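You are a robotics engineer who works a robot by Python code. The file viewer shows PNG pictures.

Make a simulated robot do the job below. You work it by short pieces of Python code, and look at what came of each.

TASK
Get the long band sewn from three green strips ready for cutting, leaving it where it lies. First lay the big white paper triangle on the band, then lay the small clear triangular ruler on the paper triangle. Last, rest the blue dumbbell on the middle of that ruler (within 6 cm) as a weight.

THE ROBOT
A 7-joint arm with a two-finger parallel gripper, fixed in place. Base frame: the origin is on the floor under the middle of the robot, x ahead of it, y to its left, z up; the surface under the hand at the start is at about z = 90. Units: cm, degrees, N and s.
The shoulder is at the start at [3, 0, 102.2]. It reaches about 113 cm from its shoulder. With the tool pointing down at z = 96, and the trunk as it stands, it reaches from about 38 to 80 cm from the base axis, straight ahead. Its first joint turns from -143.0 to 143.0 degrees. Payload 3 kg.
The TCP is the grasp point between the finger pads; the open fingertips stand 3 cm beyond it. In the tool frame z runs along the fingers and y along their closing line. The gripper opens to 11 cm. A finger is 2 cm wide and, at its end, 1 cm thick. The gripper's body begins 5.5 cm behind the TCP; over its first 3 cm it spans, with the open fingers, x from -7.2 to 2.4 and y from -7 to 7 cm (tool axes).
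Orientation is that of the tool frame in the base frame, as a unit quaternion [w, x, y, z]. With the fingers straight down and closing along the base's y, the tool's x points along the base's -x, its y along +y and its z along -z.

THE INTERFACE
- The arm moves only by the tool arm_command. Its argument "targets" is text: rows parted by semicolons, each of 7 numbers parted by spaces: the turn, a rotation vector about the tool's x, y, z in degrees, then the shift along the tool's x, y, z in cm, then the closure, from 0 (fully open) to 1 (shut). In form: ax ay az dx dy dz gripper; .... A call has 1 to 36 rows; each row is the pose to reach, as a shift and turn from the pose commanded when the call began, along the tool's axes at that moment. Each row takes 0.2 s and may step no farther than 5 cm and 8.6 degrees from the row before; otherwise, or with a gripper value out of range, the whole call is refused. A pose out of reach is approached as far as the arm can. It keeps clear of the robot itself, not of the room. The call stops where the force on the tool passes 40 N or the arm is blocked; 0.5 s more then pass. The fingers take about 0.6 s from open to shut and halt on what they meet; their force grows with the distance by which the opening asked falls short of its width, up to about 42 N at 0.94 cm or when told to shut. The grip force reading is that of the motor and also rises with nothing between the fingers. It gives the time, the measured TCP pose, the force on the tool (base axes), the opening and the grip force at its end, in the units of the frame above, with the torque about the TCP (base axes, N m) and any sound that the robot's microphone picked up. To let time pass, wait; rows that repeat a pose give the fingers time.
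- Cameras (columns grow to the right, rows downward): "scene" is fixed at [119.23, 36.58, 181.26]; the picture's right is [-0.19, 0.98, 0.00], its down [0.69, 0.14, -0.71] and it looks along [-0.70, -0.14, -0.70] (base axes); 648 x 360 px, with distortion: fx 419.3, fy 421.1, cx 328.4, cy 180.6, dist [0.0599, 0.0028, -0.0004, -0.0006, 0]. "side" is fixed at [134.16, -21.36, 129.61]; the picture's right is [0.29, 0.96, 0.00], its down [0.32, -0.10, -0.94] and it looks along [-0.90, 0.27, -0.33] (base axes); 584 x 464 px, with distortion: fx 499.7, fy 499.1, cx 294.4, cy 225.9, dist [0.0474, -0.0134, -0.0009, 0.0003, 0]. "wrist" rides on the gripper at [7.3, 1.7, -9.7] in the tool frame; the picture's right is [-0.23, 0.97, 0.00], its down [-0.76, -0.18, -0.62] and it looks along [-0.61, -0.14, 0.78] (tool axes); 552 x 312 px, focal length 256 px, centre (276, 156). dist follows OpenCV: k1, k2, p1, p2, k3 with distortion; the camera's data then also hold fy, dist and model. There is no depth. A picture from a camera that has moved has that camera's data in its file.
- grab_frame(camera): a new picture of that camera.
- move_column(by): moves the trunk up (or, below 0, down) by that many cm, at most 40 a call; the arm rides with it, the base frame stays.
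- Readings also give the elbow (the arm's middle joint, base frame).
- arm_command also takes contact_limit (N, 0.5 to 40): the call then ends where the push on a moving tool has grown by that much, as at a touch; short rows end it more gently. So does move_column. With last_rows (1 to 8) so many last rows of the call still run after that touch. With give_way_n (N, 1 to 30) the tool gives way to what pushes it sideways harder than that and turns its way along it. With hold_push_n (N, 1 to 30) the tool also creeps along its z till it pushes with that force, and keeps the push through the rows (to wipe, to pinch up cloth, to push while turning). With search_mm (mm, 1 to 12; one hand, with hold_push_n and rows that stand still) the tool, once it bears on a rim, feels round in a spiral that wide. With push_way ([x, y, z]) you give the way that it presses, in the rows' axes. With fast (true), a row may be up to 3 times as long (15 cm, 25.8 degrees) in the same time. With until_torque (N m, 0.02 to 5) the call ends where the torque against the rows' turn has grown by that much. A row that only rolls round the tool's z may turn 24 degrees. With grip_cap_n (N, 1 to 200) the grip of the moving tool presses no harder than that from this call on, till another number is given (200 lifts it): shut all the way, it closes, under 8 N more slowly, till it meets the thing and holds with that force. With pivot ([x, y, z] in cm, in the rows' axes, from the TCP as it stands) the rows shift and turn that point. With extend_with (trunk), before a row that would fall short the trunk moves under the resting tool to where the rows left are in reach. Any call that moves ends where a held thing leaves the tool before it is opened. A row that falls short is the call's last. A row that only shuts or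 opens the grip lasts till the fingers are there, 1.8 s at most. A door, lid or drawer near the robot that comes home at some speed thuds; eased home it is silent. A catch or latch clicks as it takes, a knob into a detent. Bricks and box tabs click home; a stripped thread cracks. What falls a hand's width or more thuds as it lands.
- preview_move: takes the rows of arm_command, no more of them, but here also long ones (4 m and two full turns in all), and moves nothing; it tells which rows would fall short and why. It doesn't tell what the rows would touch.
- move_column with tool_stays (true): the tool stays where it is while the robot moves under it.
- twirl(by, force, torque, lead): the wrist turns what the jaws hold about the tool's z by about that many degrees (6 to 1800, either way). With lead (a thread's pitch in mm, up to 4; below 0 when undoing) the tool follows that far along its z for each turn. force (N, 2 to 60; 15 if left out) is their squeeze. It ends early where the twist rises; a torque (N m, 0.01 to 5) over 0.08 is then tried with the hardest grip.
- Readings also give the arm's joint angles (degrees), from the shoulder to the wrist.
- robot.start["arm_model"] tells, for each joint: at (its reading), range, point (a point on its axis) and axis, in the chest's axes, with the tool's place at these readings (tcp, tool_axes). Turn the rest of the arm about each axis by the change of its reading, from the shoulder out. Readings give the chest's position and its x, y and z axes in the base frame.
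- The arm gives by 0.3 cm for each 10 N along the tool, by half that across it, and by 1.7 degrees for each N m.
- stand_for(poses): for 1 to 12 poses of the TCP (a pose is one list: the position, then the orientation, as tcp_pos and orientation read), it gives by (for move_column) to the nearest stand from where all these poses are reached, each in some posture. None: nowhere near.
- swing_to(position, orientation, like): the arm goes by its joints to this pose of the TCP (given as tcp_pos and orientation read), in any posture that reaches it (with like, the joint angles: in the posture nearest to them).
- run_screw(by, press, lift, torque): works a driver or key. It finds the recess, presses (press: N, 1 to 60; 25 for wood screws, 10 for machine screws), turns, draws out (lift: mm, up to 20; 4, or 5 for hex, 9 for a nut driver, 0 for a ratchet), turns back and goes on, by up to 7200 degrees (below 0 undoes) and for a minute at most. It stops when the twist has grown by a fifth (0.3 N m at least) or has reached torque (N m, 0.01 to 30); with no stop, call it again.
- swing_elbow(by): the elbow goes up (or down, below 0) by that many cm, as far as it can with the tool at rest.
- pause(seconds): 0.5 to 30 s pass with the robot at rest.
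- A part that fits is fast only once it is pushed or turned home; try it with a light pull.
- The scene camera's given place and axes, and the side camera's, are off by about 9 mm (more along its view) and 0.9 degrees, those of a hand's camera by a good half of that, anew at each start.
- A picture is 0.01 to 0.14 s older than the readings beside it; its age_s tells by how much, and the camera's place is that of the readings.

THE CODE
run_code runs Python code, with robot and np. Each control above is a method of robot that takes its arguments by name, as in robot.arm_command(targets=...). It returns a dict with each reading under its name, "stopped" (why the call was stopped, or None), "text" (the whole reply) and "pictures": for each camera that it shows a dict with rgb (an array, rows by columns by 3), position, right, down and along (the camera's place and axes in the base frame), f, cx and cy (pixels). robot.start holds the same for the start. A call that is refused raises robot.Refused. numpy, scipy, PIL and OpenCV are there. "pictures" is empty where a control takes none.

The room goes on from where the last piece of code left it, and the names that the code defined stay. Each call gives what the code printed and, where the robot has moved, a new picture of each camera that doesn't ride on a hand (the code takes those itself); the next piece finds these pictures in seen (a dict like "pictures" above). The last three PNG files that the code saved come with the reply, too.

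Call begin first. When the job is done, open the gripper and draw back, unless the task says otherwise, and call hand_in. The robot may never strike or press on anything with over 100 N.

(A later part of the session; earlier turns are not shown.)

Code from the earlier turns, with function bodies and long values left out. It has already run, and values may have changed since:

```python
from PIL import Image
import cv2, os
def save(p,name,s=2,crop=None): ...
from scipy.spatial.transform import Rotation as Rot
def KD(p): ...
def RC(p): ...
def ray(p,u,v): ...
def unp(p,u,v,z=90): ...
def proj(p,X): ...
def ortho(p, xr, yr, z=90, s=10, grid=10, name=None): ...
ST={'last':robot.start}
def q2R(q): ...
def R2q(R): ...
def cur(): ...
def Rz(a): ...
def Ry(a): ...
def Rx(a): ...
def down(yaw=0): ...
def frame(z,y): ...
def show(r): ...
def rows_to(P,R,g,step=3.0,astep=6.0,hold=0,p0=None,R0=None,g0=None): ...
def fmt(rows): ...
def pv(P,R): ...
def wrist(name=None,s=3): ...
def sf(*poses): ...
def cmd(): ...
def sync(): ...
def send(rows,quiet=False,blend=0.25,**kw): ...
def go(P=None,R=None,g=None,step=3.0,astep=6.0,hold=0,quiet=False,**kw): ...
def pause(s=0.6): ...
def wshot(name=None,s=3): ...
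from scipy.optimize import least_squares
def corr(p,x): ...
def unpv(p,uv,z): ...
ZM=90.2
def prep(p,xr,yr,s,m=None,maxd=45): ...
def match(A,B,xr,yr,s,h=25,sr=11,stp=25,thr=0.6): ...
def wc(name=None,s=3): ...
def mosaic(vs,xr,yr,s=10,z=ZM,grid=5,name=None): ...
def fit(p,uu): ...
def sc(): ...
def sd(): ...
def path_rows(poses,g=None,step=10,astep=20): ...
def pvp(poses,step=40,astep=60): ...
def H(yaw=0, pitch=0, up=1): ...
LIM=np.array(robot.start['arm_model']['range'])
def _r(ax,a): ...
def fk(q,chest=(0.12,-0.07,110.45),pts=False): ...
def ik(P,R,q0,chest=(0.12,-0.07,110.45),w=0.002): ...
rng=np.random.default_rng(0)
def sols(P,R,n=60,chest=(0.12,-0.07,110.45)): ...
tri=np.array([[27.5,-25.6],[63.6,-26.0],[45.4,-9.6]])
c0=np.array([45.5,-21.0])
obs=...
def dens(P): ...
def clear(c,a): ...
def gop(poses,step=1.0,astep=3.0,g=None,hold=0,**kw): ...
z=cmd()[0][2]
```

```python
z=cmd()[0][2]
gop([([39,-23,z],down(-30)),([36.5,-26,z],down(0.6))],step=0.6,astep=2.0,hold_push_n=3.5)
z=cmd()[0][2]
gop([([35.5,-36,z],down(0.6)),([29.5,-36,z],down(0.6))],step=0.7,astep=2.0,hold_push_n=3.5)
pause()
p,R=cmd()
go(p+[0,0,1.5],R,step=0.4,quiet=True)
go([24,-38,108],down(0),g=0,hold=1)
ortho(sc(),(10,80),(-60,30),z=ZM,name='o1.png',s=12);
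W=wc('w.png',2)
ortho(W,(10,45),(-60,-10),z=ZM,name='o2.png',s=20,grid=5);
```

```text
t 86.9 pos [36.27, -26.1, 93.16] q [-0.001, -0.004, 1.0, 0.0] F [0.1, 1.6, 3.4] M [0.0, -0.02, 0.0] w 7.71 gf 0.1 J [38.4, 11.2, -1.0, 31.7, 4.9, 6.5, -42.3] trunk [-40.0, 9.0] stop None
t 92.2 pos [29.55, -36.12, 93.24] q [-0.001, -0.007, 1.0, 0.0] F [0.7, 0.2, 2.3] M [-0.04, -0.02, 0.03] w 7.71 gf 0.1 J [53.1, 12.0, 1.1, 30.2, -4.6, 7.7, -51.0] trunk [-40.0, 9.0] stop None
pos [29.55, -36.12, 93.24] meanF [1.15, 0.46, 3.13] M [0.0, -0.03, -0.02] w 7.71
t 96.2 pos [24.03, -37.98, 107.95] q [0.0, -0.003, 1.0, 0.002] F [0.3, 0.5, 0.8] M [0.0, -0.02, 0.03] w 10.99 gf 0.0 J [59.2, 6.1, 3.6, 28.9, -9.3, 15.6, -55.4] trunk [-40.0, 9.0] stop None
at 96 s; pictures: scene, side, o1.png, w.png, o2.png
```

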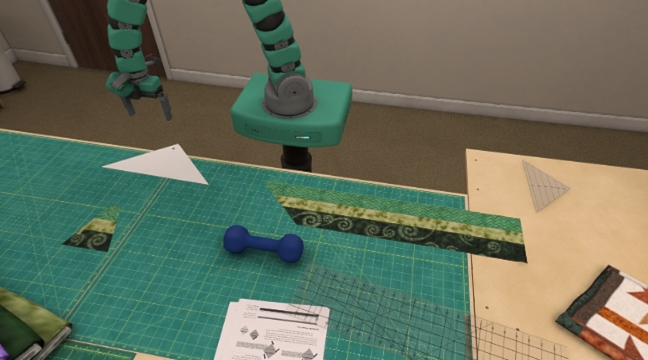

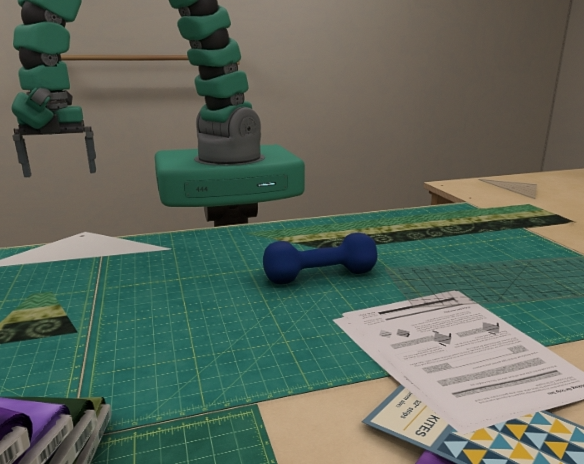

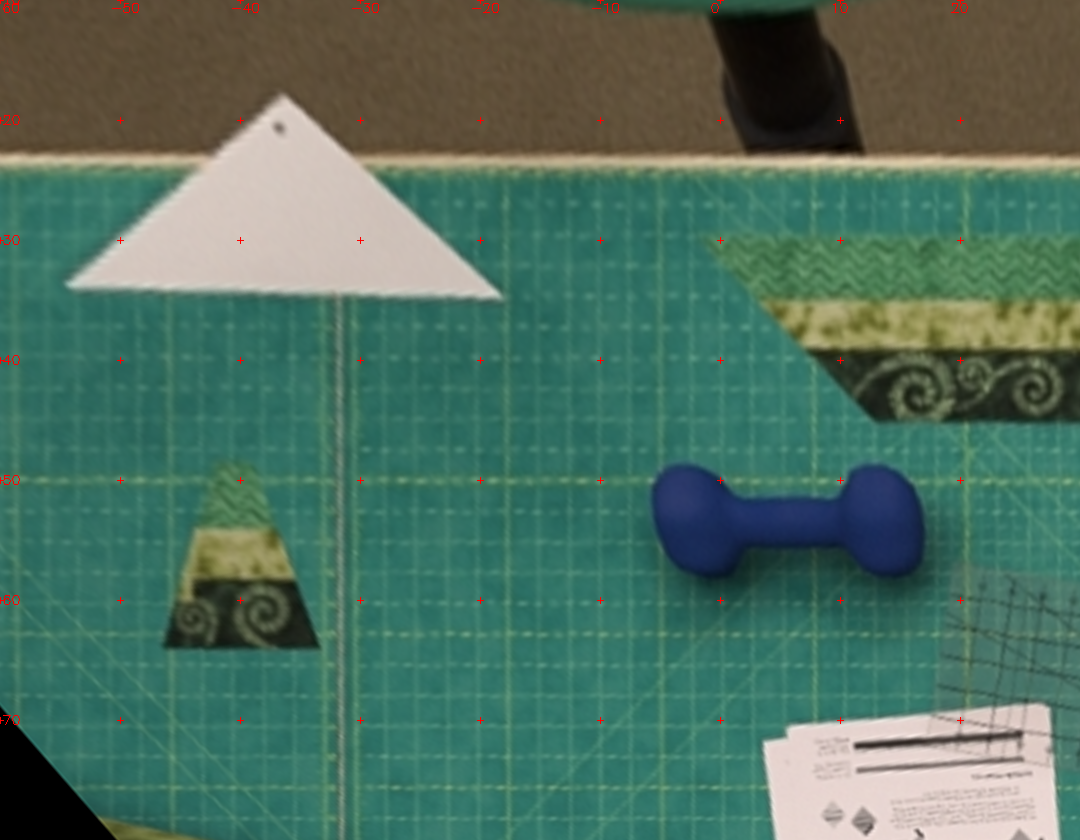

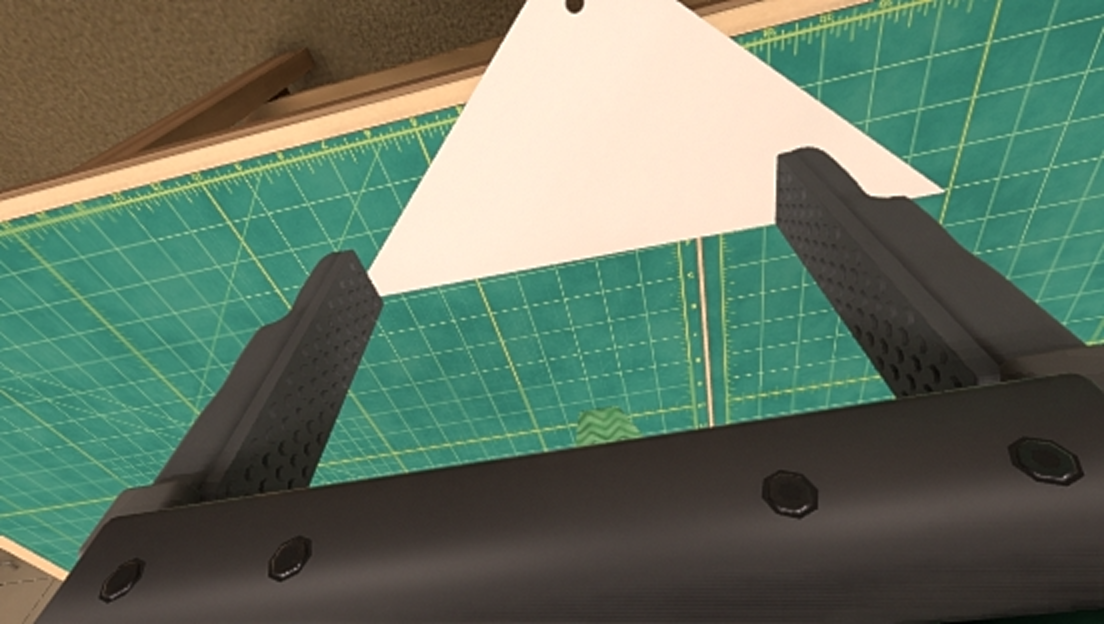

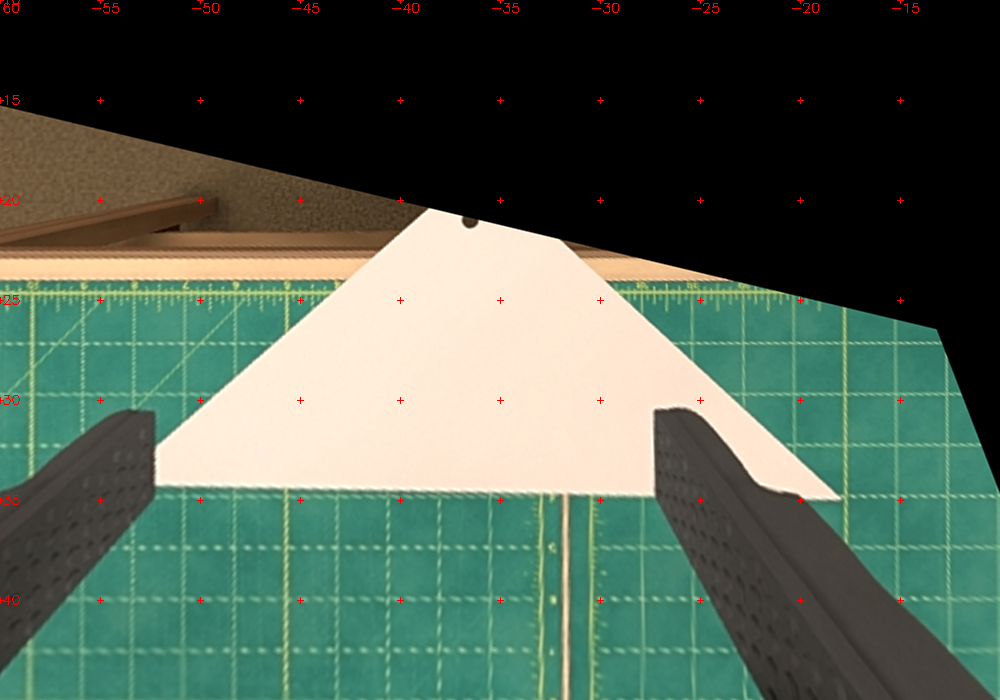

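```python
def track(poses,q,step=4,astep=8,p0=None,R0=None,chest=None,verbose=True):
    if chest is None: chest=ST['last']['chest position']
    pa,Ra=fk(q,chest); out=[]
    for P,R in poses:
        P=np.array(P,float); rv=Rot.from_matrix(Ra.T@R).as_rotvec(degrees=True)
        n=max(1,int(np.ceil(max(np.linalg.norm(P-pa)/step,np.linalg.norm(rv)/astep)))); em=0; zmin=999
        for i in range(1,n+1):
            q,e=ik(pa+(P-pa)*i/n,Ra@Rot.from_rotvec(rv*i/n,degrees=True).as_matrix(),q,chest); em=max(em,e); out.append(q)
        if verbose: print(P,q.round(0),'err %.1f'%em)
        pa,Ra=P,R
    return np.array(out)
q=np.array(ST['last']['joint angles'])
T=track([([40,-35,110],down(-60)),([50,-30,110],down(-120)),([58,-33,108],H(-30,45)),([65,-37,108],H(-30,0)),([40,-48,105],H(-15,0)),([10,-40,100],H(0,0)),([17.5,-36,90.3],H(0,0)),([20,-38,100],H(0,0)),([50,-35,108],H(-10,0)),([57.5,-17.5,108],H(-5,0)),([65,0,108],H(0,0)),([50,35,108],H(10,0)),([28,38,100],H(0,10)),([28,38,93],H(0,10))],q)
print(sols([57.5,-17.5,108],H(-5,0),20).round(0))
```

```text
[ 40. -35. 110.] [49.  9. -6. 24. 14. 19. 10.] err 0.0
[ 50. -30. 110.] [ 47.  11. -14.  20.  25.  22.  78.] err 0.0
[ 58. -33. 108.] [28. 10.  7. 29. 25. -4. 54.] err 0.0
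[ 65. -37. 108.] [ 25.  16.  18.  30. -22. -26.  71.] err 0.0
[ 40. -48. 105.] [ 74.  18.  10.  31. -75. -26.  87.] err 0.0
[ 10. -40. 100.] [ 118.   21.    3.   28. -122.  -30.   95.] err 0.0
[ 17.5 -36.   90.3] [ 110.   26.    3.   29. -115.  -28.   79.] err 0.0
[ 20. -38. 100.] [ 106.   20.    4.   31. -113.  -28.   86.] err 0.0
[ 50. -35. 108.] [ 58.  15.  13.  35. -64. -26.  73.] err 0.0
[ 57.5 -17.5 108. ] [ 35.  17.  28.  37. -63. -24.  50.] err 2.2
[ 65.   0. 108.] [  4.  16.  31.  37. -45. -28.  42.] err 2.5
[ 50.  35. 108.] [-56.  16. -23.  35.  74. -21. 113.] err 5.0
[ 28.  38. 100.] [-91.  18. -13.  33. 111. -21.  93.] err 0.0
[28. 38. 93.] [-89.  22. -14.  31. 110. -22.  98.] err 0.0
[]
at 96 s; pictures: none, as the robot has not moved
```

```python
toPick=[([40,-35,110],down(-60)),([50,-30,110],down(-120)),([58,-33,108],H(-30,45)),([66,-38,108],H(-30,0)),([42,-50,105],H(-15,0)),([10,-40,100],H(0,0))]
carry=[([22,-42,102],H(0,0)),([52,-46,110],H(-15,0)),([72,-26,112],H(-10,0)),([78,0,112],H(0,0)),([72,26,112],H(10,0)),([52,46,110],H(15,0)),([28,40,100],H(0,10)),([28,38,93],H(0,10))]
T=track(toPick+[([17.5,-36,90.3],H(0,0))]+carry,q)
r=pvp(toPick+[([17.5,-36,90.3],H(0,0))]+carry,step=25,astep=40)
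```

```text
[ 40. -35. 110.] [49.  9. -6. 24. 14. 19. 10.] err 0.0
[ 50. -30. 110.] [ 47.  11. -14.  20.  25.  22.  78.] err 0.0
[ 58. -33. 108.] [28. 10.  7. 29. 25. -4. 54.] err 0.0
[ 66. -38. 108.] [ 24.  17.  18.  29. -22. -25.  72.] err 0.0
[ 42. -50. 105.] [ 70.  18.  11.  30. -74. -25.  90.] err 0.0
[ 10. -40. 100.] [ 117.   21.    4.   28. -124.  -30.   96.] err 0.0
[ 17.5 -36.   90.3] [ 109.   26.    5.   29. -118.  -27.   80.] err 0.0
[ 22. -42. 102.] [ 101.   19.    6.   30. -111.  -28.   93.] err 0.0
[ 52. -46. 110.] [ 56.  16.  12.  30. -61. -24.  89.] err 0.0
[ 72. -26. 112.] [ 21.  15.  14.  29. -31. -23.  82.] err 0.0
[ 78.   0. 112.] [ -7.  15.  14.  29. -14. -24.  76.] err 0.0
[ 72.  26. 112.] [-33.  15.  14.  29.   3. -26.  70.] err 0.0
[ 52.  46. 110.] [-67.  15.  17.  31.  25. -32.  66.] err 0.0
[ 28.  40. 100.] [-102.   15.   28.   33.   58.  -39.   81.] err 0.0
[28. 38. 93.] [-104.   19.   30.   32.   54.  -38.   89.] err 0.0
[2, 4, 6, 8, 10, 12, 13, 14, 16, 18, 20, 22, 24, 26, 27] every row is in reach
at 96 s; pictures: scene, side
```

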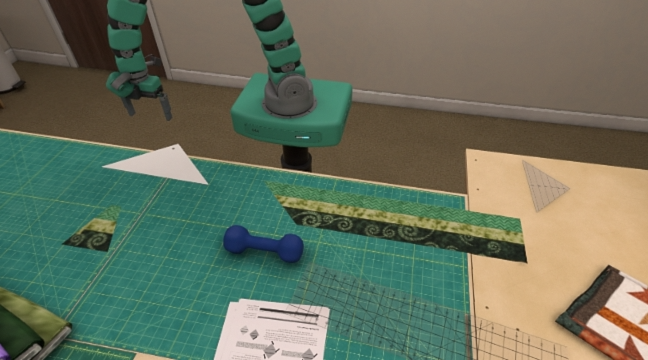

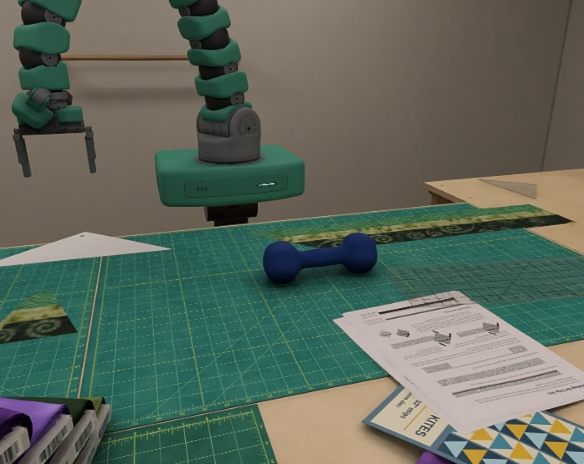

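```python
for P,R in [([40,-35,110],down(-60)),([50,-30,112],down(-120)),([58,-33,111],H(-30,45)),([66,-38,110],H(-30,0))]:
    r=go(P,R,step=3,astep=6)
    if r['stopped']: break
```

```text
t 99.6 pos [40.02, -35.09, 109.87] q [0.0, 0.499, 0.867, 0.0] F [0.1, 0.2, -0.1] M [0.01, 0.0, -0.01] w 10.99 gf 0.2 J [52.5, 8.6, -10.1, 23.7, 20.9, 19.9, 5.7] trunk [-40.0, 9.0] stop None
t 102.2 pos [49.81, -30.18, 112.15] q [0.002, 0.865, 0.501, 0.001] F [-0.6, 0.3, 0.7] M [0.0, 0.0, 0.01] w 10.99 gf 0.2 J [56.6, 9.5, -20.6, 18.3, 36.9, 24.8, 74.7] trunk [-40.0, 9.0] stop None
t 104.2 pos [58.09, -32.97, 110.86] q [0.33, 0.801, 0.462, 0.19] F [0.2, 0.8, -0.8] M [-0.02, 0.01, 0.0] w 10.99 gf 0.1 J [28.1, 8.6, 5.9, 28.8, 40.4, -2.7, 40.2] trunk [-40.0, 9.0] stop None
t 106.3 pos [66.01, -38.0, 109.94] q [0.614, 0.61, 0.354, 0.355] F [-0.2, 0.4, 1.1] M [0.0, -0.02, 0.01] w 10.99 gf 0.2 J [14.5, 16.5, 32.7, 27.7, -37.3, -22.3, 61.4] trunk [-40.0, 9.0] stop None
at 106 s; pictures: scene, side
```

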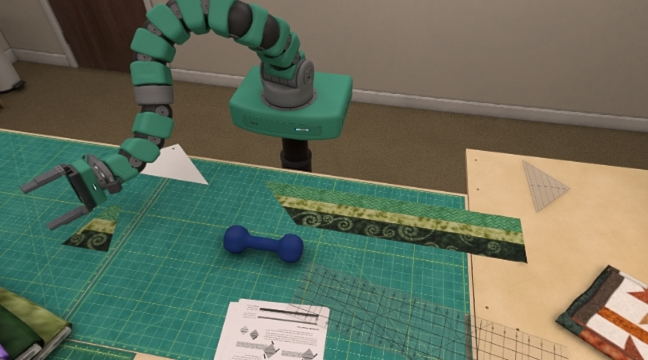

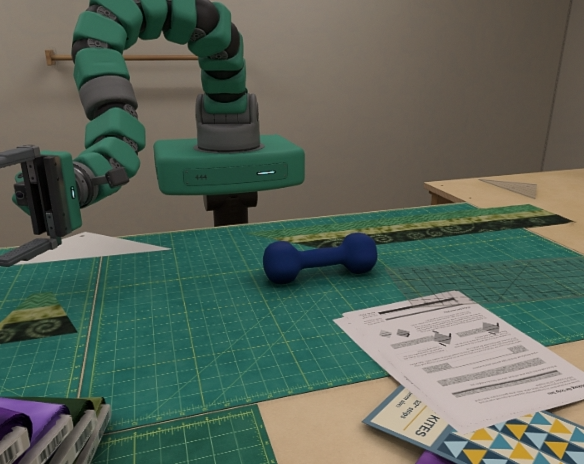

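```python
r=pvp([([42,-50,107],H(-15,0)),([10,-40,104],H(0,0)),([10,-37,93],H(0,0))],step=10)
for P,R in [([42,-50,107],H(-15,0)),([10,-40,104],H(0,0))]:
    r=go(P,R,step=2.5,astep=5,g=0.6)
    if r['stopped']: break
print(fk(np.array(r['joint angles']),r['chest position'],True)[2].round(0))
W=wc('w.png',2)
```

```text
[3, 7, 9] every row is in reach
t 109.0 pos [42.04, -50.09, 107.13] q [0.56, 0.562, 0.429, 0.432] F [-0.2, 0.5, -0.9] M [0.0, 0.01, 0.0] w 4.4 gf 0.1 J [64.8, 18.6, 20.1, 29.1, -84.7, -22.9, 89.4] trunk [-43.0, 6.0] stop None
t 113.0 pos [10.09, -39.91, 104.0] q [0.501, 0.499, 0.5, 0.499] F [0.1, -0.4, -0.6] M [0.01, -0.02, 0.01] w 4.4 gf 0.1 J [119.8, 20.1, -0.6, 28.5, -118.4, -31.1, 94.5] trunk [-43.0, 6.0] stop None
[[  3.   0. 114.]
 [  2.  -2. 120.]
 [ -1.  -6. 126.]
 [ -4. -12. 129.]
 [ -7. -17. 133.]
 [-10. -23. 137.]
 [-13. -29. 137.]
 [-16. -34. 133.]
 [-18. -38. 127.]
 [-19. -39. 120.]
 [-19. -39. 114.]
 [-16. -40. 108.]
 [-10. -40. 104.]
 [ -4. -40. 104.]
 [ 10. -40. 104.]]
at 113 s; pictures: scene, side, w.png
```

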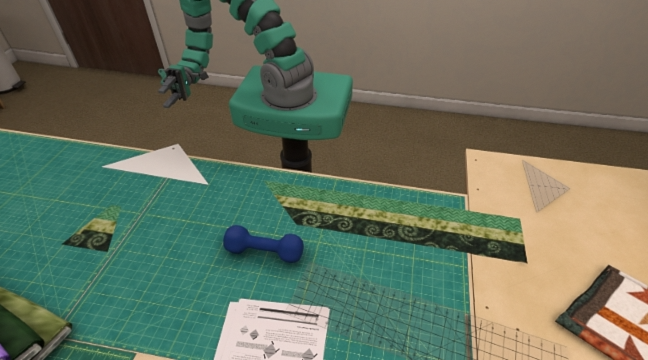

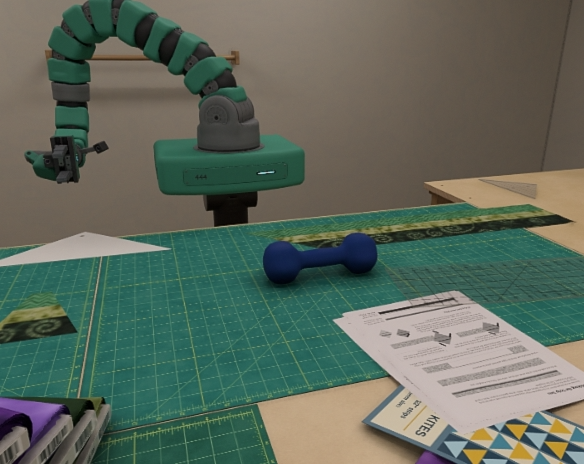

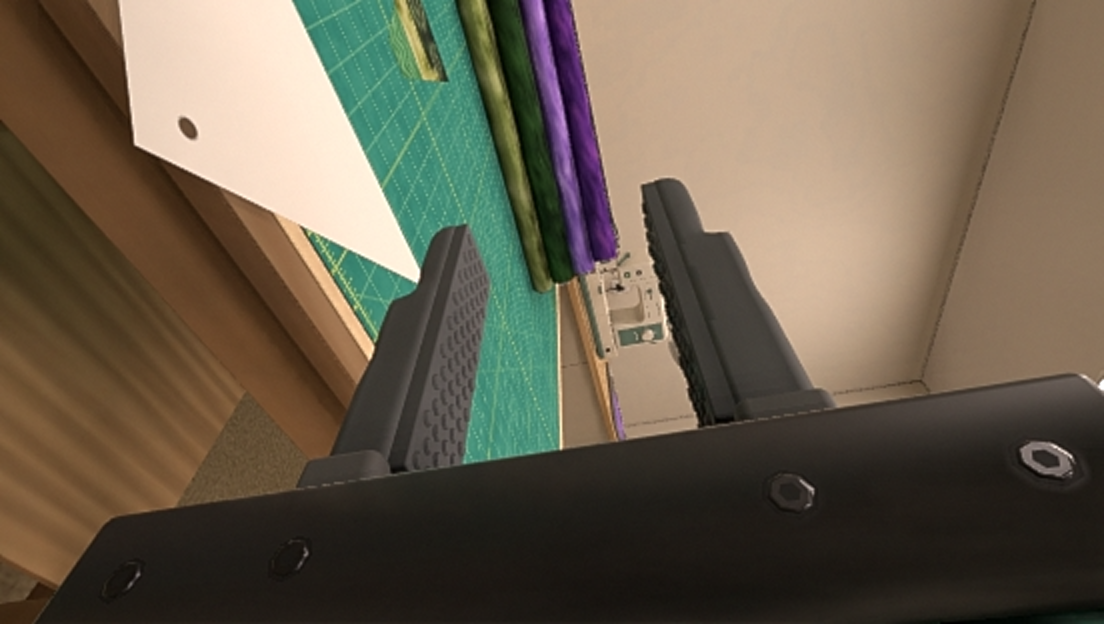

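```python
r=go([11.5,-36.4,94],H(-1.3,0),step=1.5,astep=3,g=0.7,hold=1)
Wa=wc()
r=go([11.5,-36.4,90.45],H(-1.3,0),step=1,hold=2,contact_limit=5)
Wb=wc()
def mark(p,pts,s=2,col=(255,0,0)):
    im=cv2.resize(p['rgb'],None,fx=s,fy=s,interpolation=cv2.INTER_CUBIC)
    for u,v in proj(p,np.array(pts)):
        cv2.drawMarker(im,(int(round((u+0.5)*s-0.5)),int(round((v+0.5)*s-0.5))),col,cv2.MARKER_CROSS,9,1)
    return im
pp=[[17.9,-36.3,90.25],[34.1,-54.3,90.25],[34.95,-18,90.25]]
Image.fromarray(np.vstack([mark(Wa,pp),mark(Wb,pp)])).save('w.png')
```

```text
t 115.1 pos [11.56, -36.41, 93.95] q [0.507, 0.504, 0.494, 0.494] F [-0.1, -0.3, 0.2] M [0.04, 0.01, 0.03] w 3.33 gf 0.1 J [119.9, 25.2, -0.1, 28.1, -118.3, -28.8, 82.8] trunk [-43.0, 6.0] stop None
t 117.1 pos [11.48, -36.46, 90.36] q [0.506, 0.503, 0.495, 0.495] F [0.1, -0.6, -0.6] M [-0.02, 0.01, -0.01] w 3.33 gf 0.0 J [120.0, 27.1, -0.3, 26.8, -118.0, -28.7, 82.2] trunk [-43.0, 6.0] stop None
at 117 s; pictures: scene, side, w.png
```

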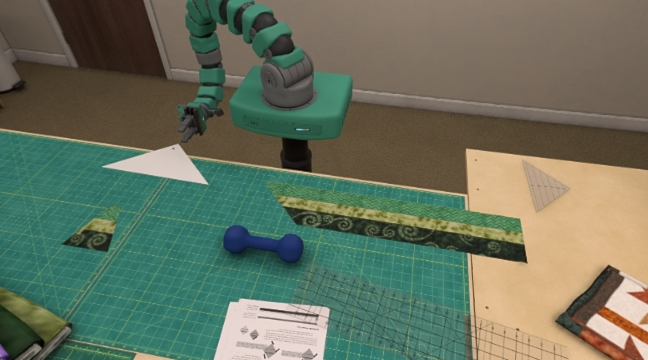

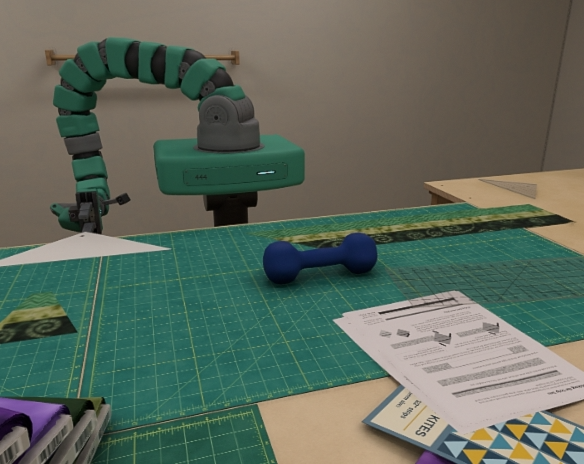

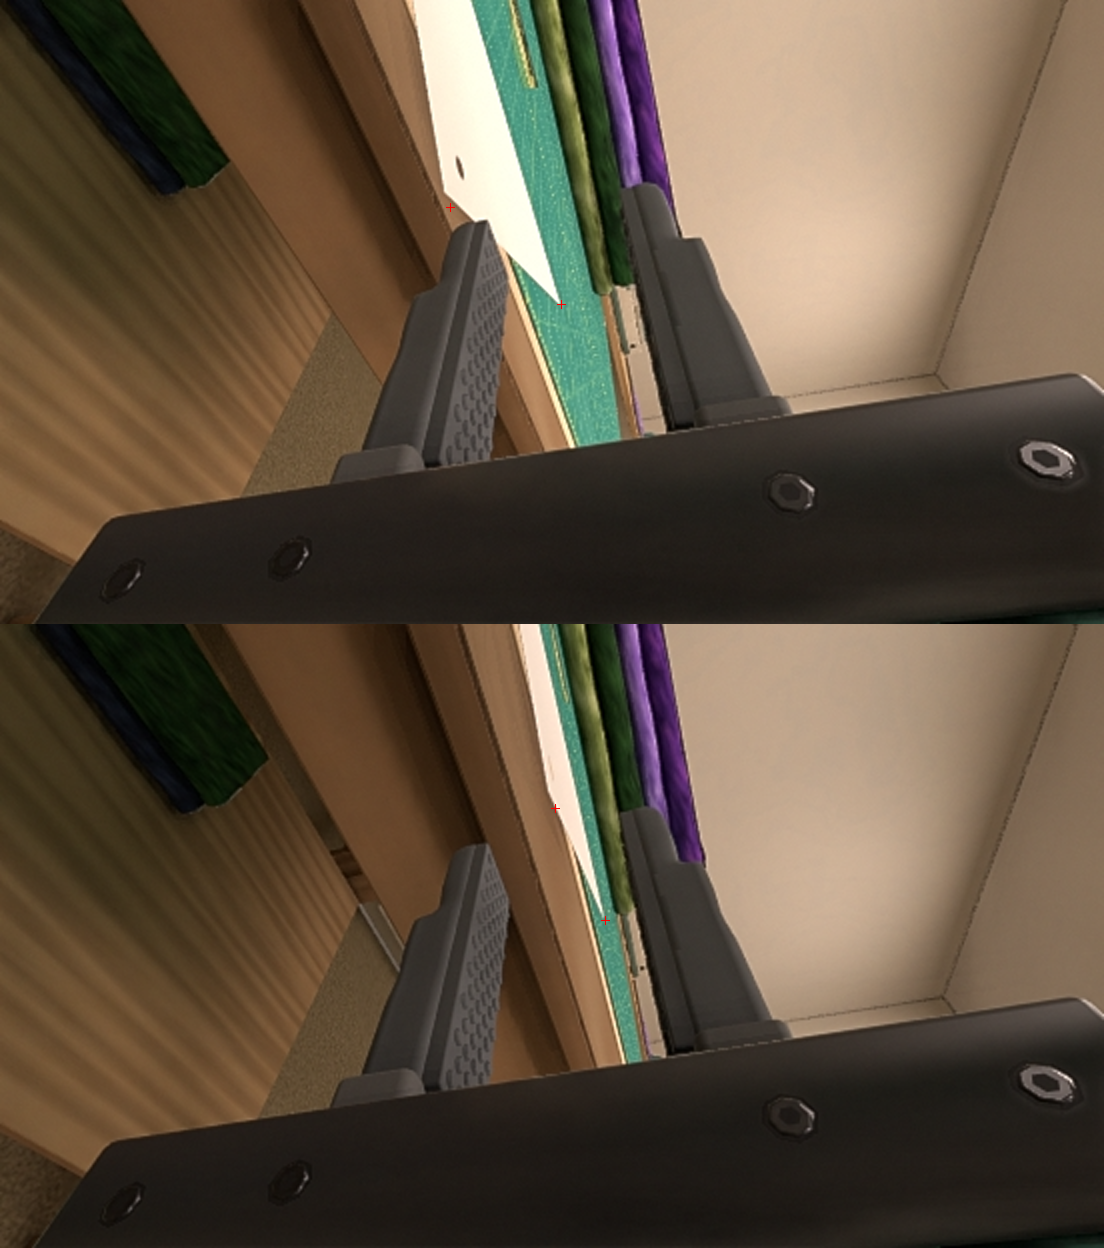

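```python
a=unp(Wa,444/2-0.25,192/2-0.25,90.25); print(a, unp(Wa,459.5/2-0.25,167/2-0.25,90.25))
ya=-36.1
r=go([17.7,ya,90.45],H(-1.3,0),step=0.8,hold=2,contact_limit=4)
Wa=wc()
p,R=cmd()
r=send([[0,0,0,0,0,0,g] for g in (0.78,0.85,0.9,0.93,0.96,0.98,1,1,1,1)],grip_cap_n=15)
Wb=wc()
Image.fromarray(np.vstack([mark(Wa,pp),mark(Wb,pp)])).save('w.png')
```

```text
[ 17.9  -35.76  90.25] [ 20.66 -36.19  90.25]
t 120.2 pos [17.66, -36.05, 90.48] q [0.505, 0.507, 0.494, 0.494] F [-0.3, -0.5, 0.0] M [0.03, 0.03, 0.03] w 3.33 gf 0.0 J [111.3, 27.0, 1.0, 28.3, -111.1, -28.1, 76.9] trunk [-43.0, 6.0] stop None
t 124.0 pos [17.71, -36.05, 90.51] q [0.505, 0.507, 0.493, 0.495] F [-0.8, 0.0, -0.7] M [0.01, 0.0, 0.0] w 0.16 gf 16.9 J [111.3, 27.0, 0.9, 28.3, -111.0, -28.2, 77.0] trunk [-43.0, 6.0] stop None
at 124 s; pictures: scene, side, w.png
```

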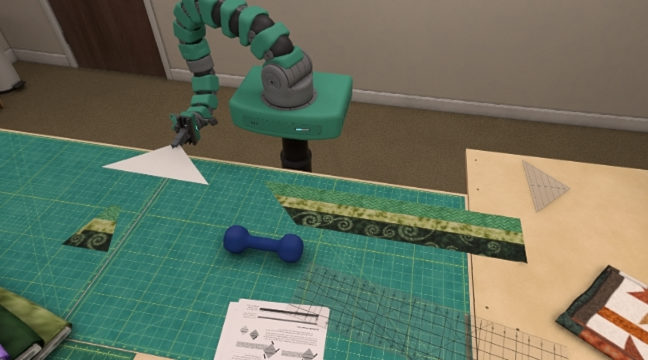

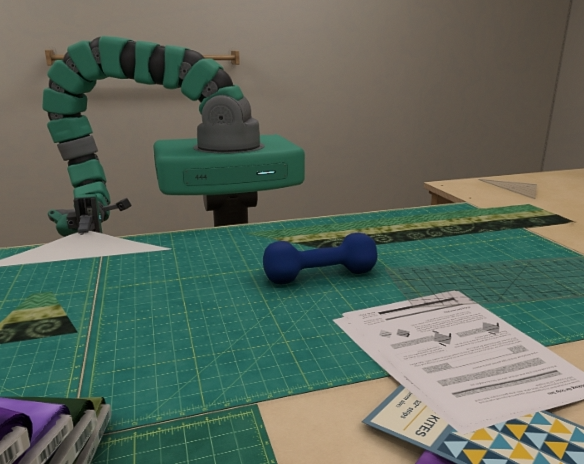

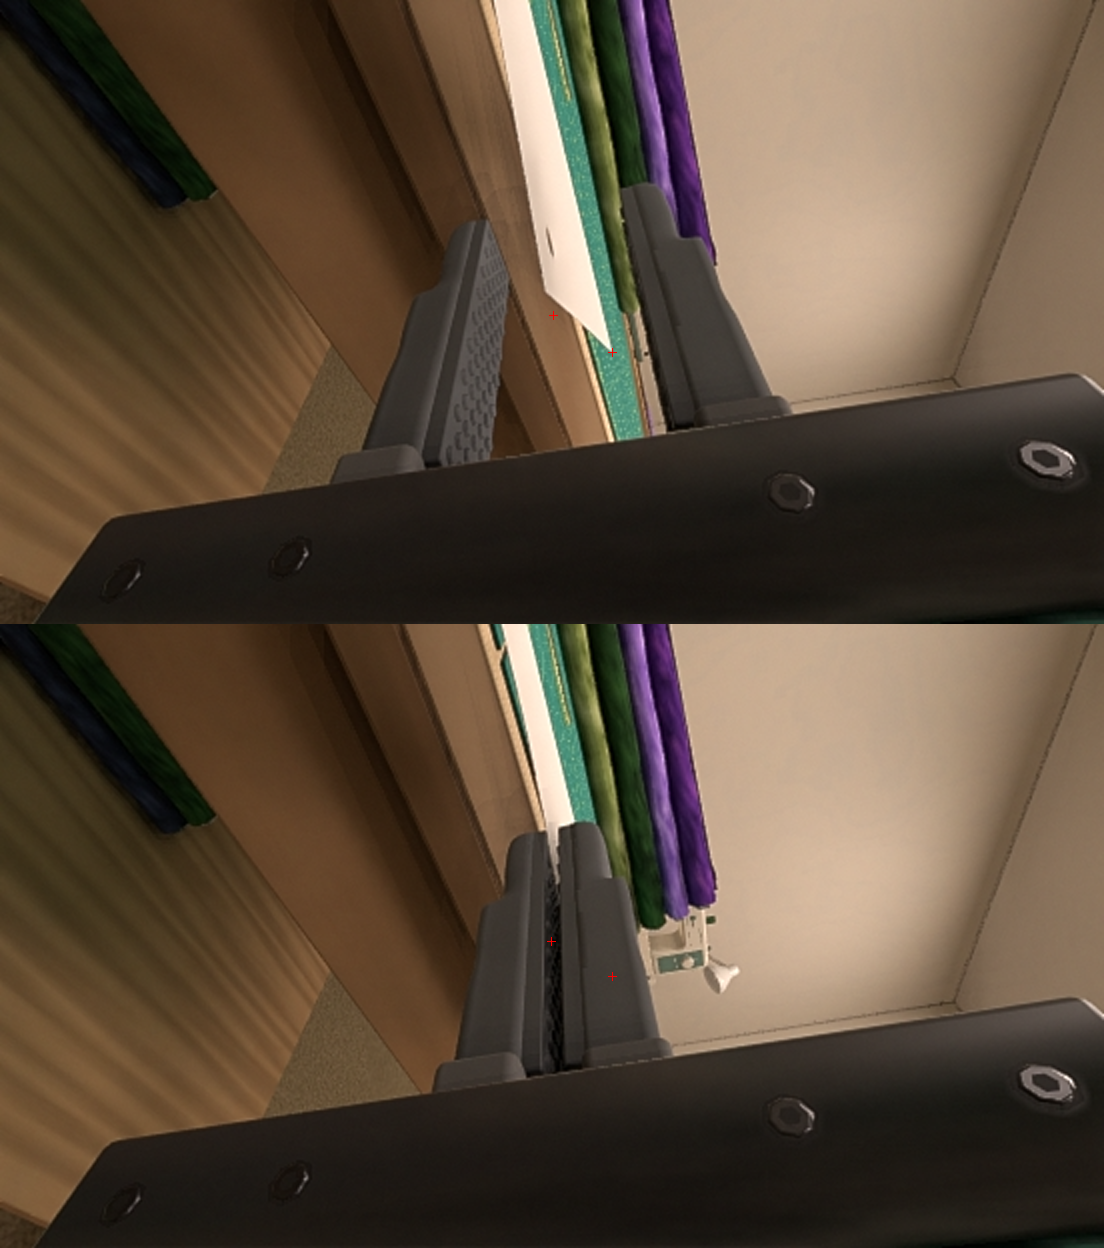

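```python
r=go([17.7,ya,92],H(-1.3,0),step=0.4,hold=1)
r=go([19,-37,97],H(-1.3,0),step=0.8,hold=2)
pause()
W=wc('w.png',2)
save(sd(),'o1.png',4,(0,130,260,330))
```

```text
t 125.4 pos [17.65, -36.1, 91.97] q [0.504, 0.508, 0.494, 0.494] F [0.7, -0.6, 1.0] M [-0.02, -0.01, -0.01] w 0.16 gf 17.3 J [111.3, 26.2, 0.8, 28.9, -110.9, -28.2, 77.2] trunk [-43.0, 6.0] stop None
t 127.6 pos [19.04, -36.94, 96.87] q [0.505, 0.507, 0.493, 0.495] F [-0.5, -0.8, -0.2] M [0.0, 0.01, -0.01] w 0.16 gf 16.7 J [107.4, 24.1, 4.0, 30.0, -112.7, -27.6, 79.7] trunk [-43.0, 6.0] stop None
pos [19.03, -36.95, 96.86] meanF [0.14, -0.11, 0.15] M [0.02, 0.02, -0.02] w 0.16
at 128 s; pictures: scene, side, w.png, o1.png
```

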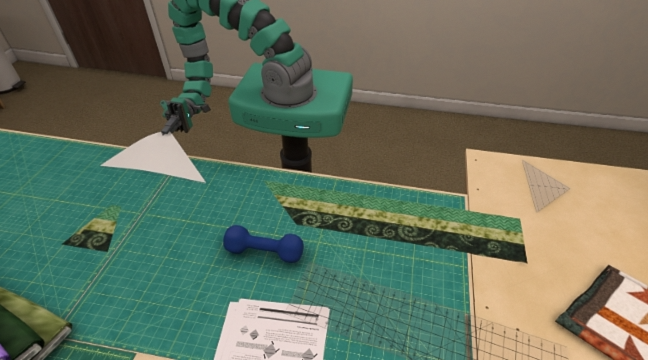

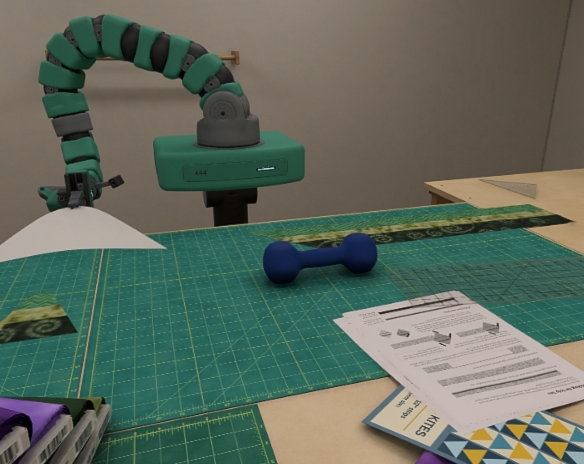

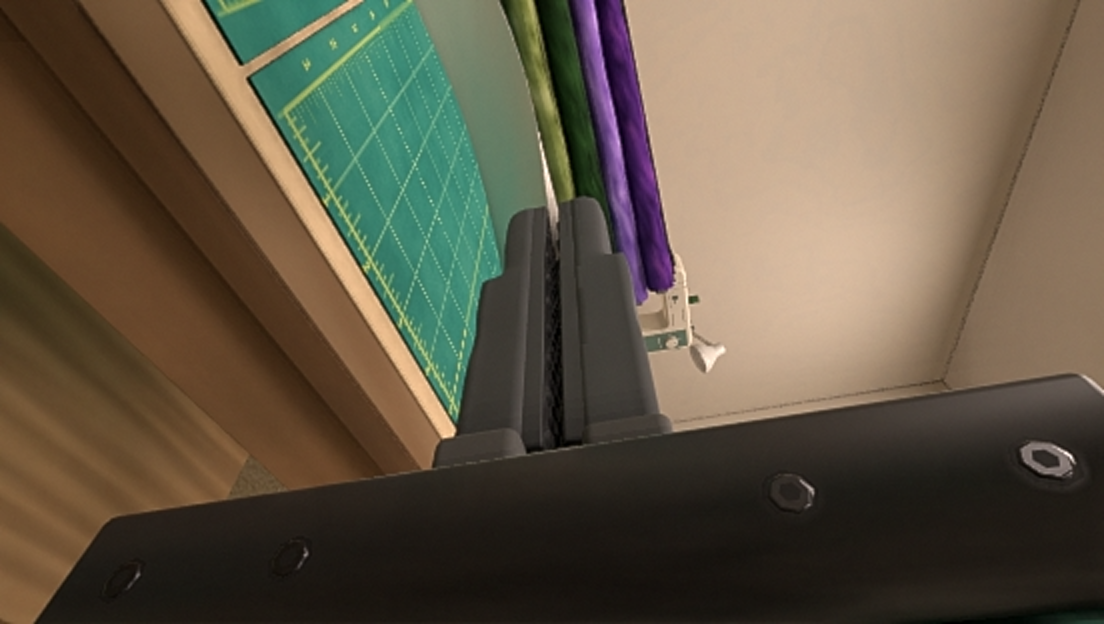

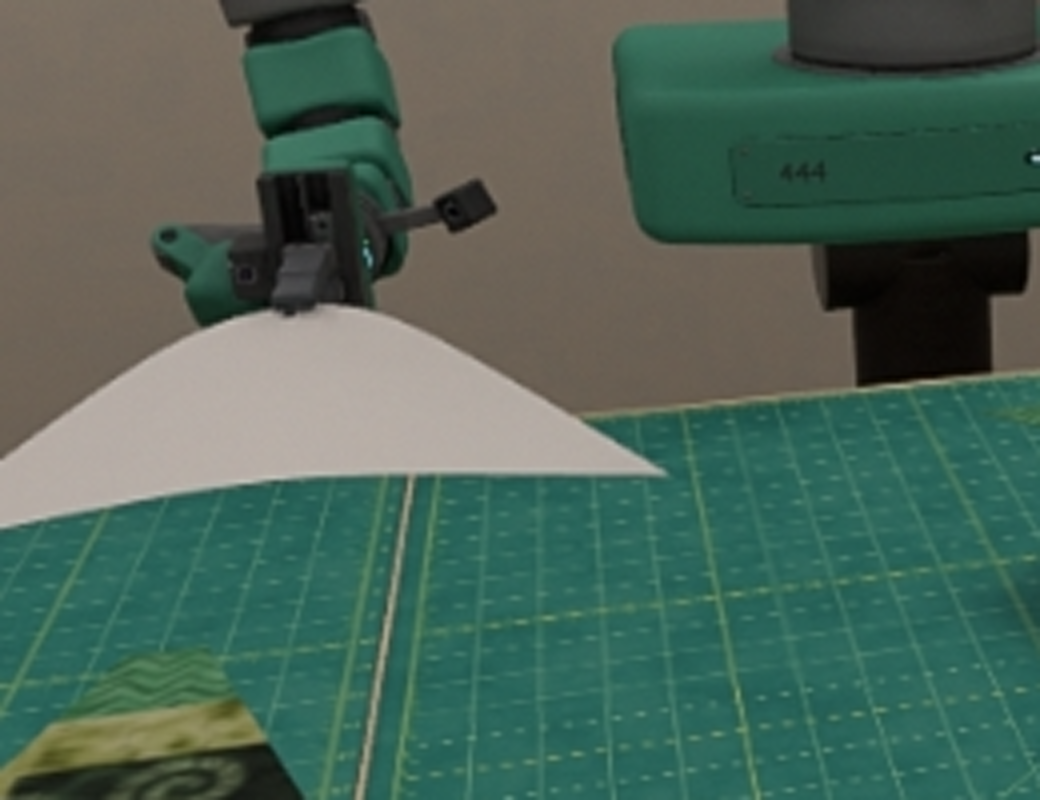

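```python
r=go([22,-41,106],H(-1.3,0),step=0.8,hold=1)
a1=sd()
r=go([25,-43,114],H(-1.3,0),step=0.8,hold=2)
pause(1.0)
W=wc('w.png',2)
a2=sd()
Image.fromarray(np.hstack([cv2.resize(a['rgb'][80:330,0:220],None,fx=3,fy=3,interpolation=cv2.INTER_CUBIC) for a in (a1,a2)])).save('o1.png')
```

```text
t 131.2 pos [22.04, -41.0, 106.02] q [0.507, 0.505, 0.495, 0.493] F [-0.5, -0.5, 0.8] M [-0.01, -0.03, 0.02] w 0.16 gf 17.1 J [102.8, 19.1, 3.5, 31.0, -107.2, -28.7, 89.6] trunk [-44.0, 5.0] stop None
t 133.9 pos [24.98, -42.96, 114.1] q [0.507, 0.505, 0.495, 0.493] F [0.8, 0.0, 0.5] M [-0.01, 0.0, 0.04] w 0.16 gf 16.7 J [98.1, 15.1, 4.7, 31.4, -104.3, -28.6, 99.6] trunk [-44.0, 5.0] stop None
pos [24.98, -42.96, 114.09] meanF [-0.01, 0.08, 0.14] M [-0.01, -0.01, 0.0] w 0.16
at 135 s; pictures: scene, side, w.png, o1.png
```

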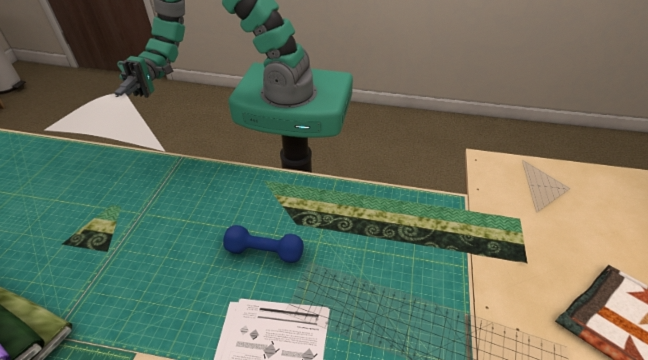

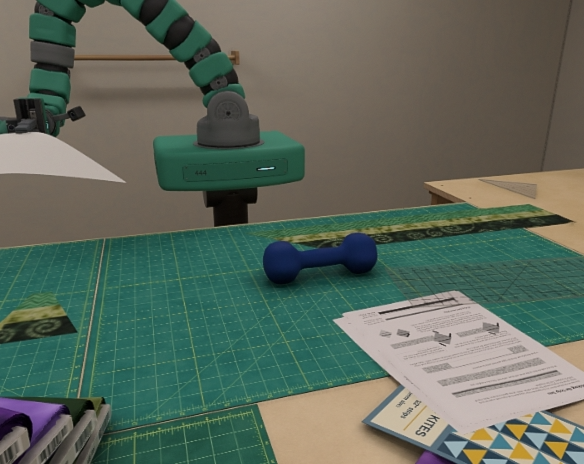

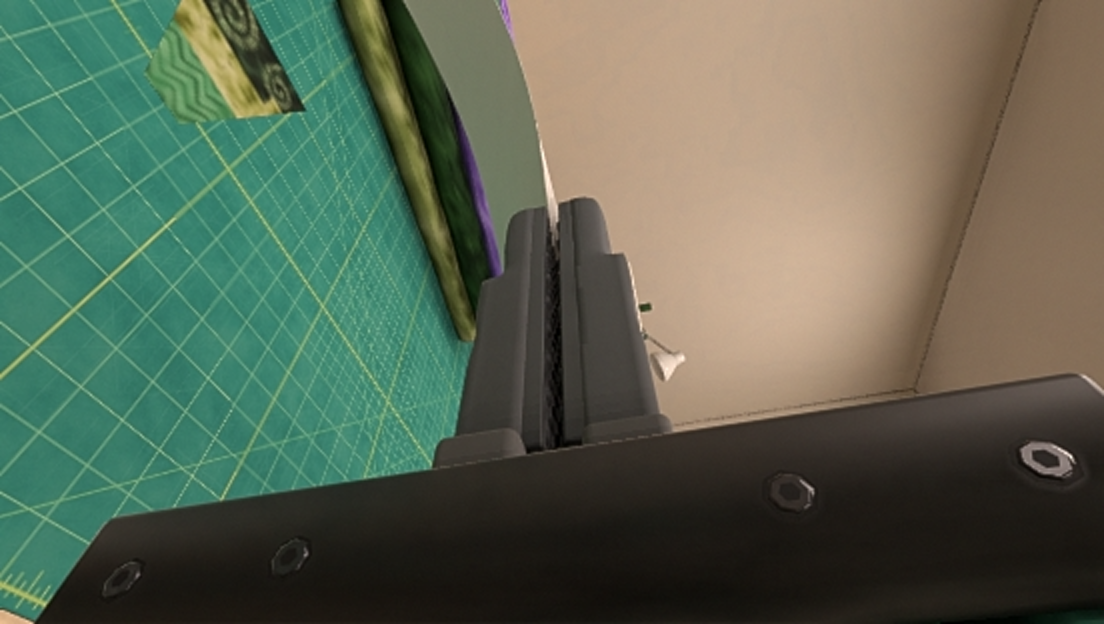

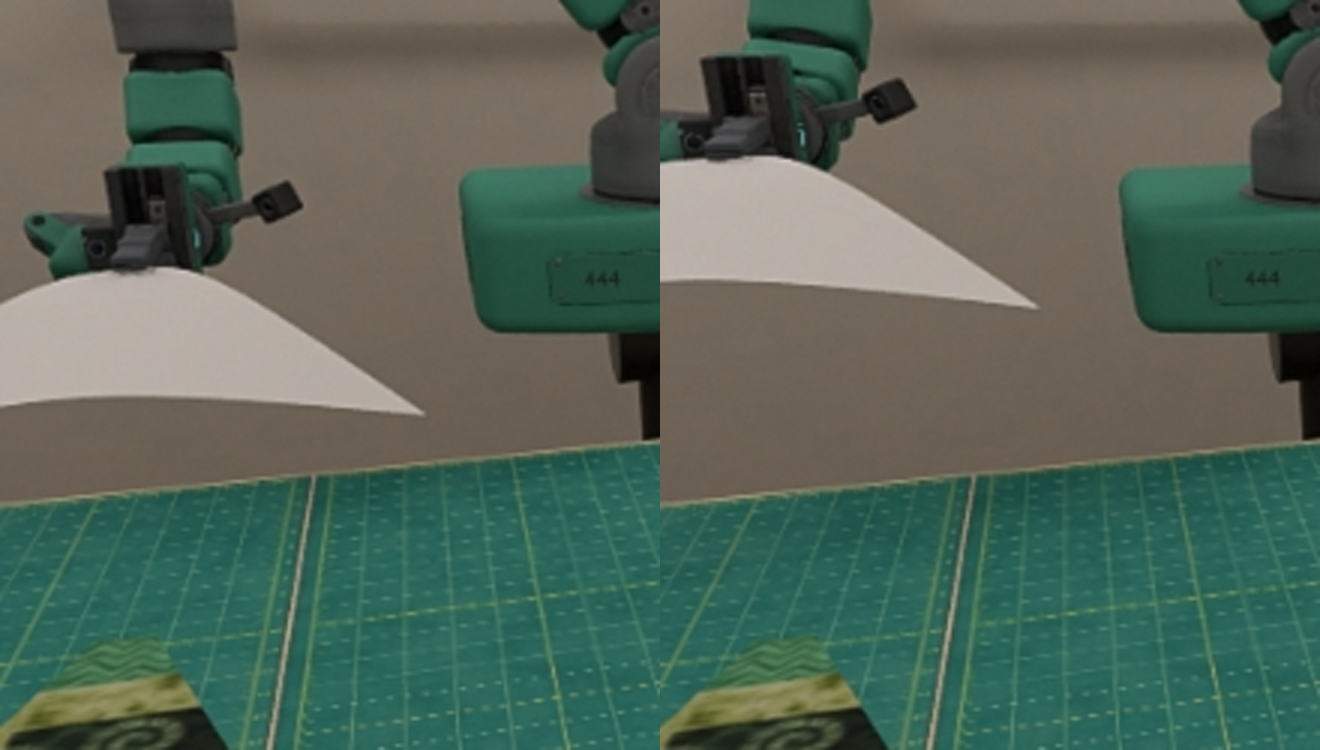

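```python
carry=[([50,-46,120],H(-12,0)),([70,-26,121],H(-8,0)),([76,0,120],H(0,0)),([70,26,118],H(8,0)),([52,44,114],H(10,0)),([32,42,108],H(0,0)),([28,38,100],H(0,5)),([28,38,92.5],H(0,5))]
T=track(carry,np.array(ST['last']['joint angles']))
r=pvp(carry,step=12,astep=20)
if 'every row' in r['text']:
    for P,R in carry[:4]:
        r=go(P,R,step=1.5,astep=3)
        if r['stopped'] or r['grip_width']<0.05: break
```

```text
[ 50. -46. 120.] [ 61.  13.   8.  31. -63. -24.  99.] err 0.0
[ 70. -26. 121.] [ 26.  13.   9.  30. -31. -22.  87.] err 0.0
[ 76.   0. 120.] [ -4.  13.  10.  30.  -9. -24.  78.] err 0.0
[ 70.  26. 118.] [-33.  14.  11.  31.  11. -26.  72.] err 0.0
[ 52.  44. 114.] [-67.  15.  14.  31.  34. -32.  70.] err 0.0
[ 32.  42. 108.] [-98.  16.  21.  32.  63. -38.  81.] err 0.0
[ 28.  38. 100.] [-104.   19.   24.   32.   64.  -38.   93.] err 0.0
[28.  38.  92.5] [-111.   24.   26.   29.   63.  -35.   96.] err 0.0
[3, 6, 9, 12, 15, 17, 18, 19] every row is in reach
t 139.0 pos [50.03, -45.94, 119.82] q [0.548, 0.55, 0.446, 0.445] F [-0.2, -0.2, 0.7] M [-0.01, 0.01, -0.03] w 0.16 gf 16.9 J [56.0, 13.0, 18.4, 30.0, -74.3, -19.7, 95.0] trunk [-44.0, 5.0] stop None
t 143.6 pos [70.12, -25.96, 121.02] q [0.534, 0.536, 0.461, 0.463] F [-0.3, 0.4, 0.3] M [0.02, 0.0, -0.03] w 0.16 gf 17.1 J [19.8, 12.6, 20.9, 29.6, -40.4, -19.3, 75.7] trunk [-44.0, 5.0] stop None
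t 147.7 pos [75.88, 0.02, 119.94] q [0.499, 0.5, 0.499, 0.502] F [-0.3, 0.1, 0.0] M [0.01, 0.04, 0.02] w 0.16 gf 16.4 J [-7.8, 12.8, 19.3, 30.1, -17.8, -22.5, 66.6] trunk [-44.0, 5.0] stop None
t 151.7 pos [70.12, 25.95, 118.1] q [0.464, 0.464, 0.534, 0.534] F [-0.7, -0.4, 0.6] M [0.0, 0.03, 0.03] w 0.16 gf 18.1 J [-36.8, 13.3, 20.1, 30.4, 0.2, -26.5, 60.2] trunk [-44.0, 5.0] stop None
at 152 s; pictures: scene, side
```

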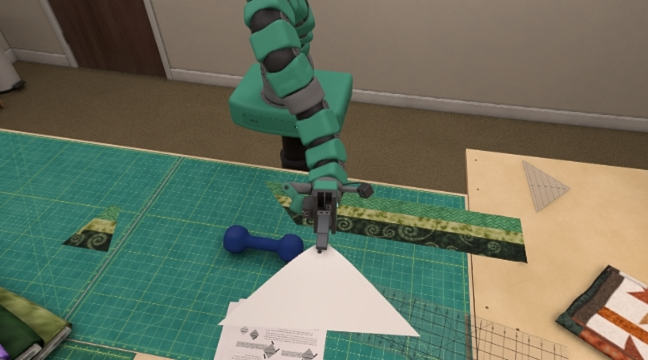

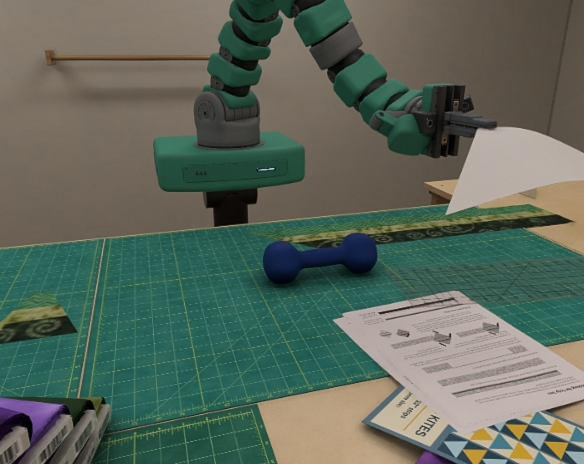

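```python
c2=[([52,44,114],H(10,0)),([32,41,108],H(0,0)),([28.5,37,102],H(0,0))]
r=pvp(c2+[([28.5,37,93],H(0,5)),([28.3,37,92],H(0,10)),([22,37,92],H(0,10))],step=6,astep=10)
for P,R in c2:
    r=go(P,R,step=1.3,astep=3,hold=1)
    if r['stopped'] or r['grip_width']<0.05: break
print(fk(np.array(r['joint angles']),r['chest position'],True)[2].round(0))
W=wc('w.png',2)
save(sd(),'o1.png',4,(280,100,584,290))
```

```text
[5, 9, 11, 13, 14, 16] every row is in reach
t 156.8 pos [51.74, 43.9, 113.99] q [0.454, 0.455, 0.544, 0.54] F [0.6, 0.2, 0.1] M [-0.02, 0.01, 0.01] w 0.16 gf 17.1 J [-70.4, 13.9, 26.7, 31.4, 15.3, -34.2, 55.0] trunk [-44.0, 5.0] stop None
t 160.9 pos [31.93, 41.06, 108.02] q [0.502, 0.5, 0.499, 0.499] F [0.4, -0.3, 0.8] M [0.01, 0.01, 0.0] w 0.16 gf 17.2 J [-98.4, 16.4, 23.0, 32.0, 60.2, -39.2, 81.9] trunk [-44.0, 5.0] stop None
t 162.9 pos [28.67, 37.05, 102.07] q [0.502, 0.5, 0.499, 0.499] F [-0.2, 0.7, -0.4] M [0.03, -0.02, 0.04] w 0.16 gf 17.2 J [-103.7, 19.4, 24.9, 32.4, 63.6, -39.7, 94.1] trunk [-45.0, 4.0] stop None
[[  3.  -0. 116.]
 [  2.   2. 122.]
 [  1.   7. 128.]
 [ -0.  13. 132.]
 [  2.  19. 135.]
 [  6.  24. 138.]
 [  9.  30. 137.]
 [ 10.  36. 132.]
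 [  9.  39. 126.]
 [  5.  38. 119.]
 [  2.  38. 114.]
 [  4.  37. 107.]
 [  9.  37. 102.]
 [ 15.  37. 102.]
 [ 29.  37. 102.]]
at 163 s; pictures: scene, side, w.png, o1.png
```

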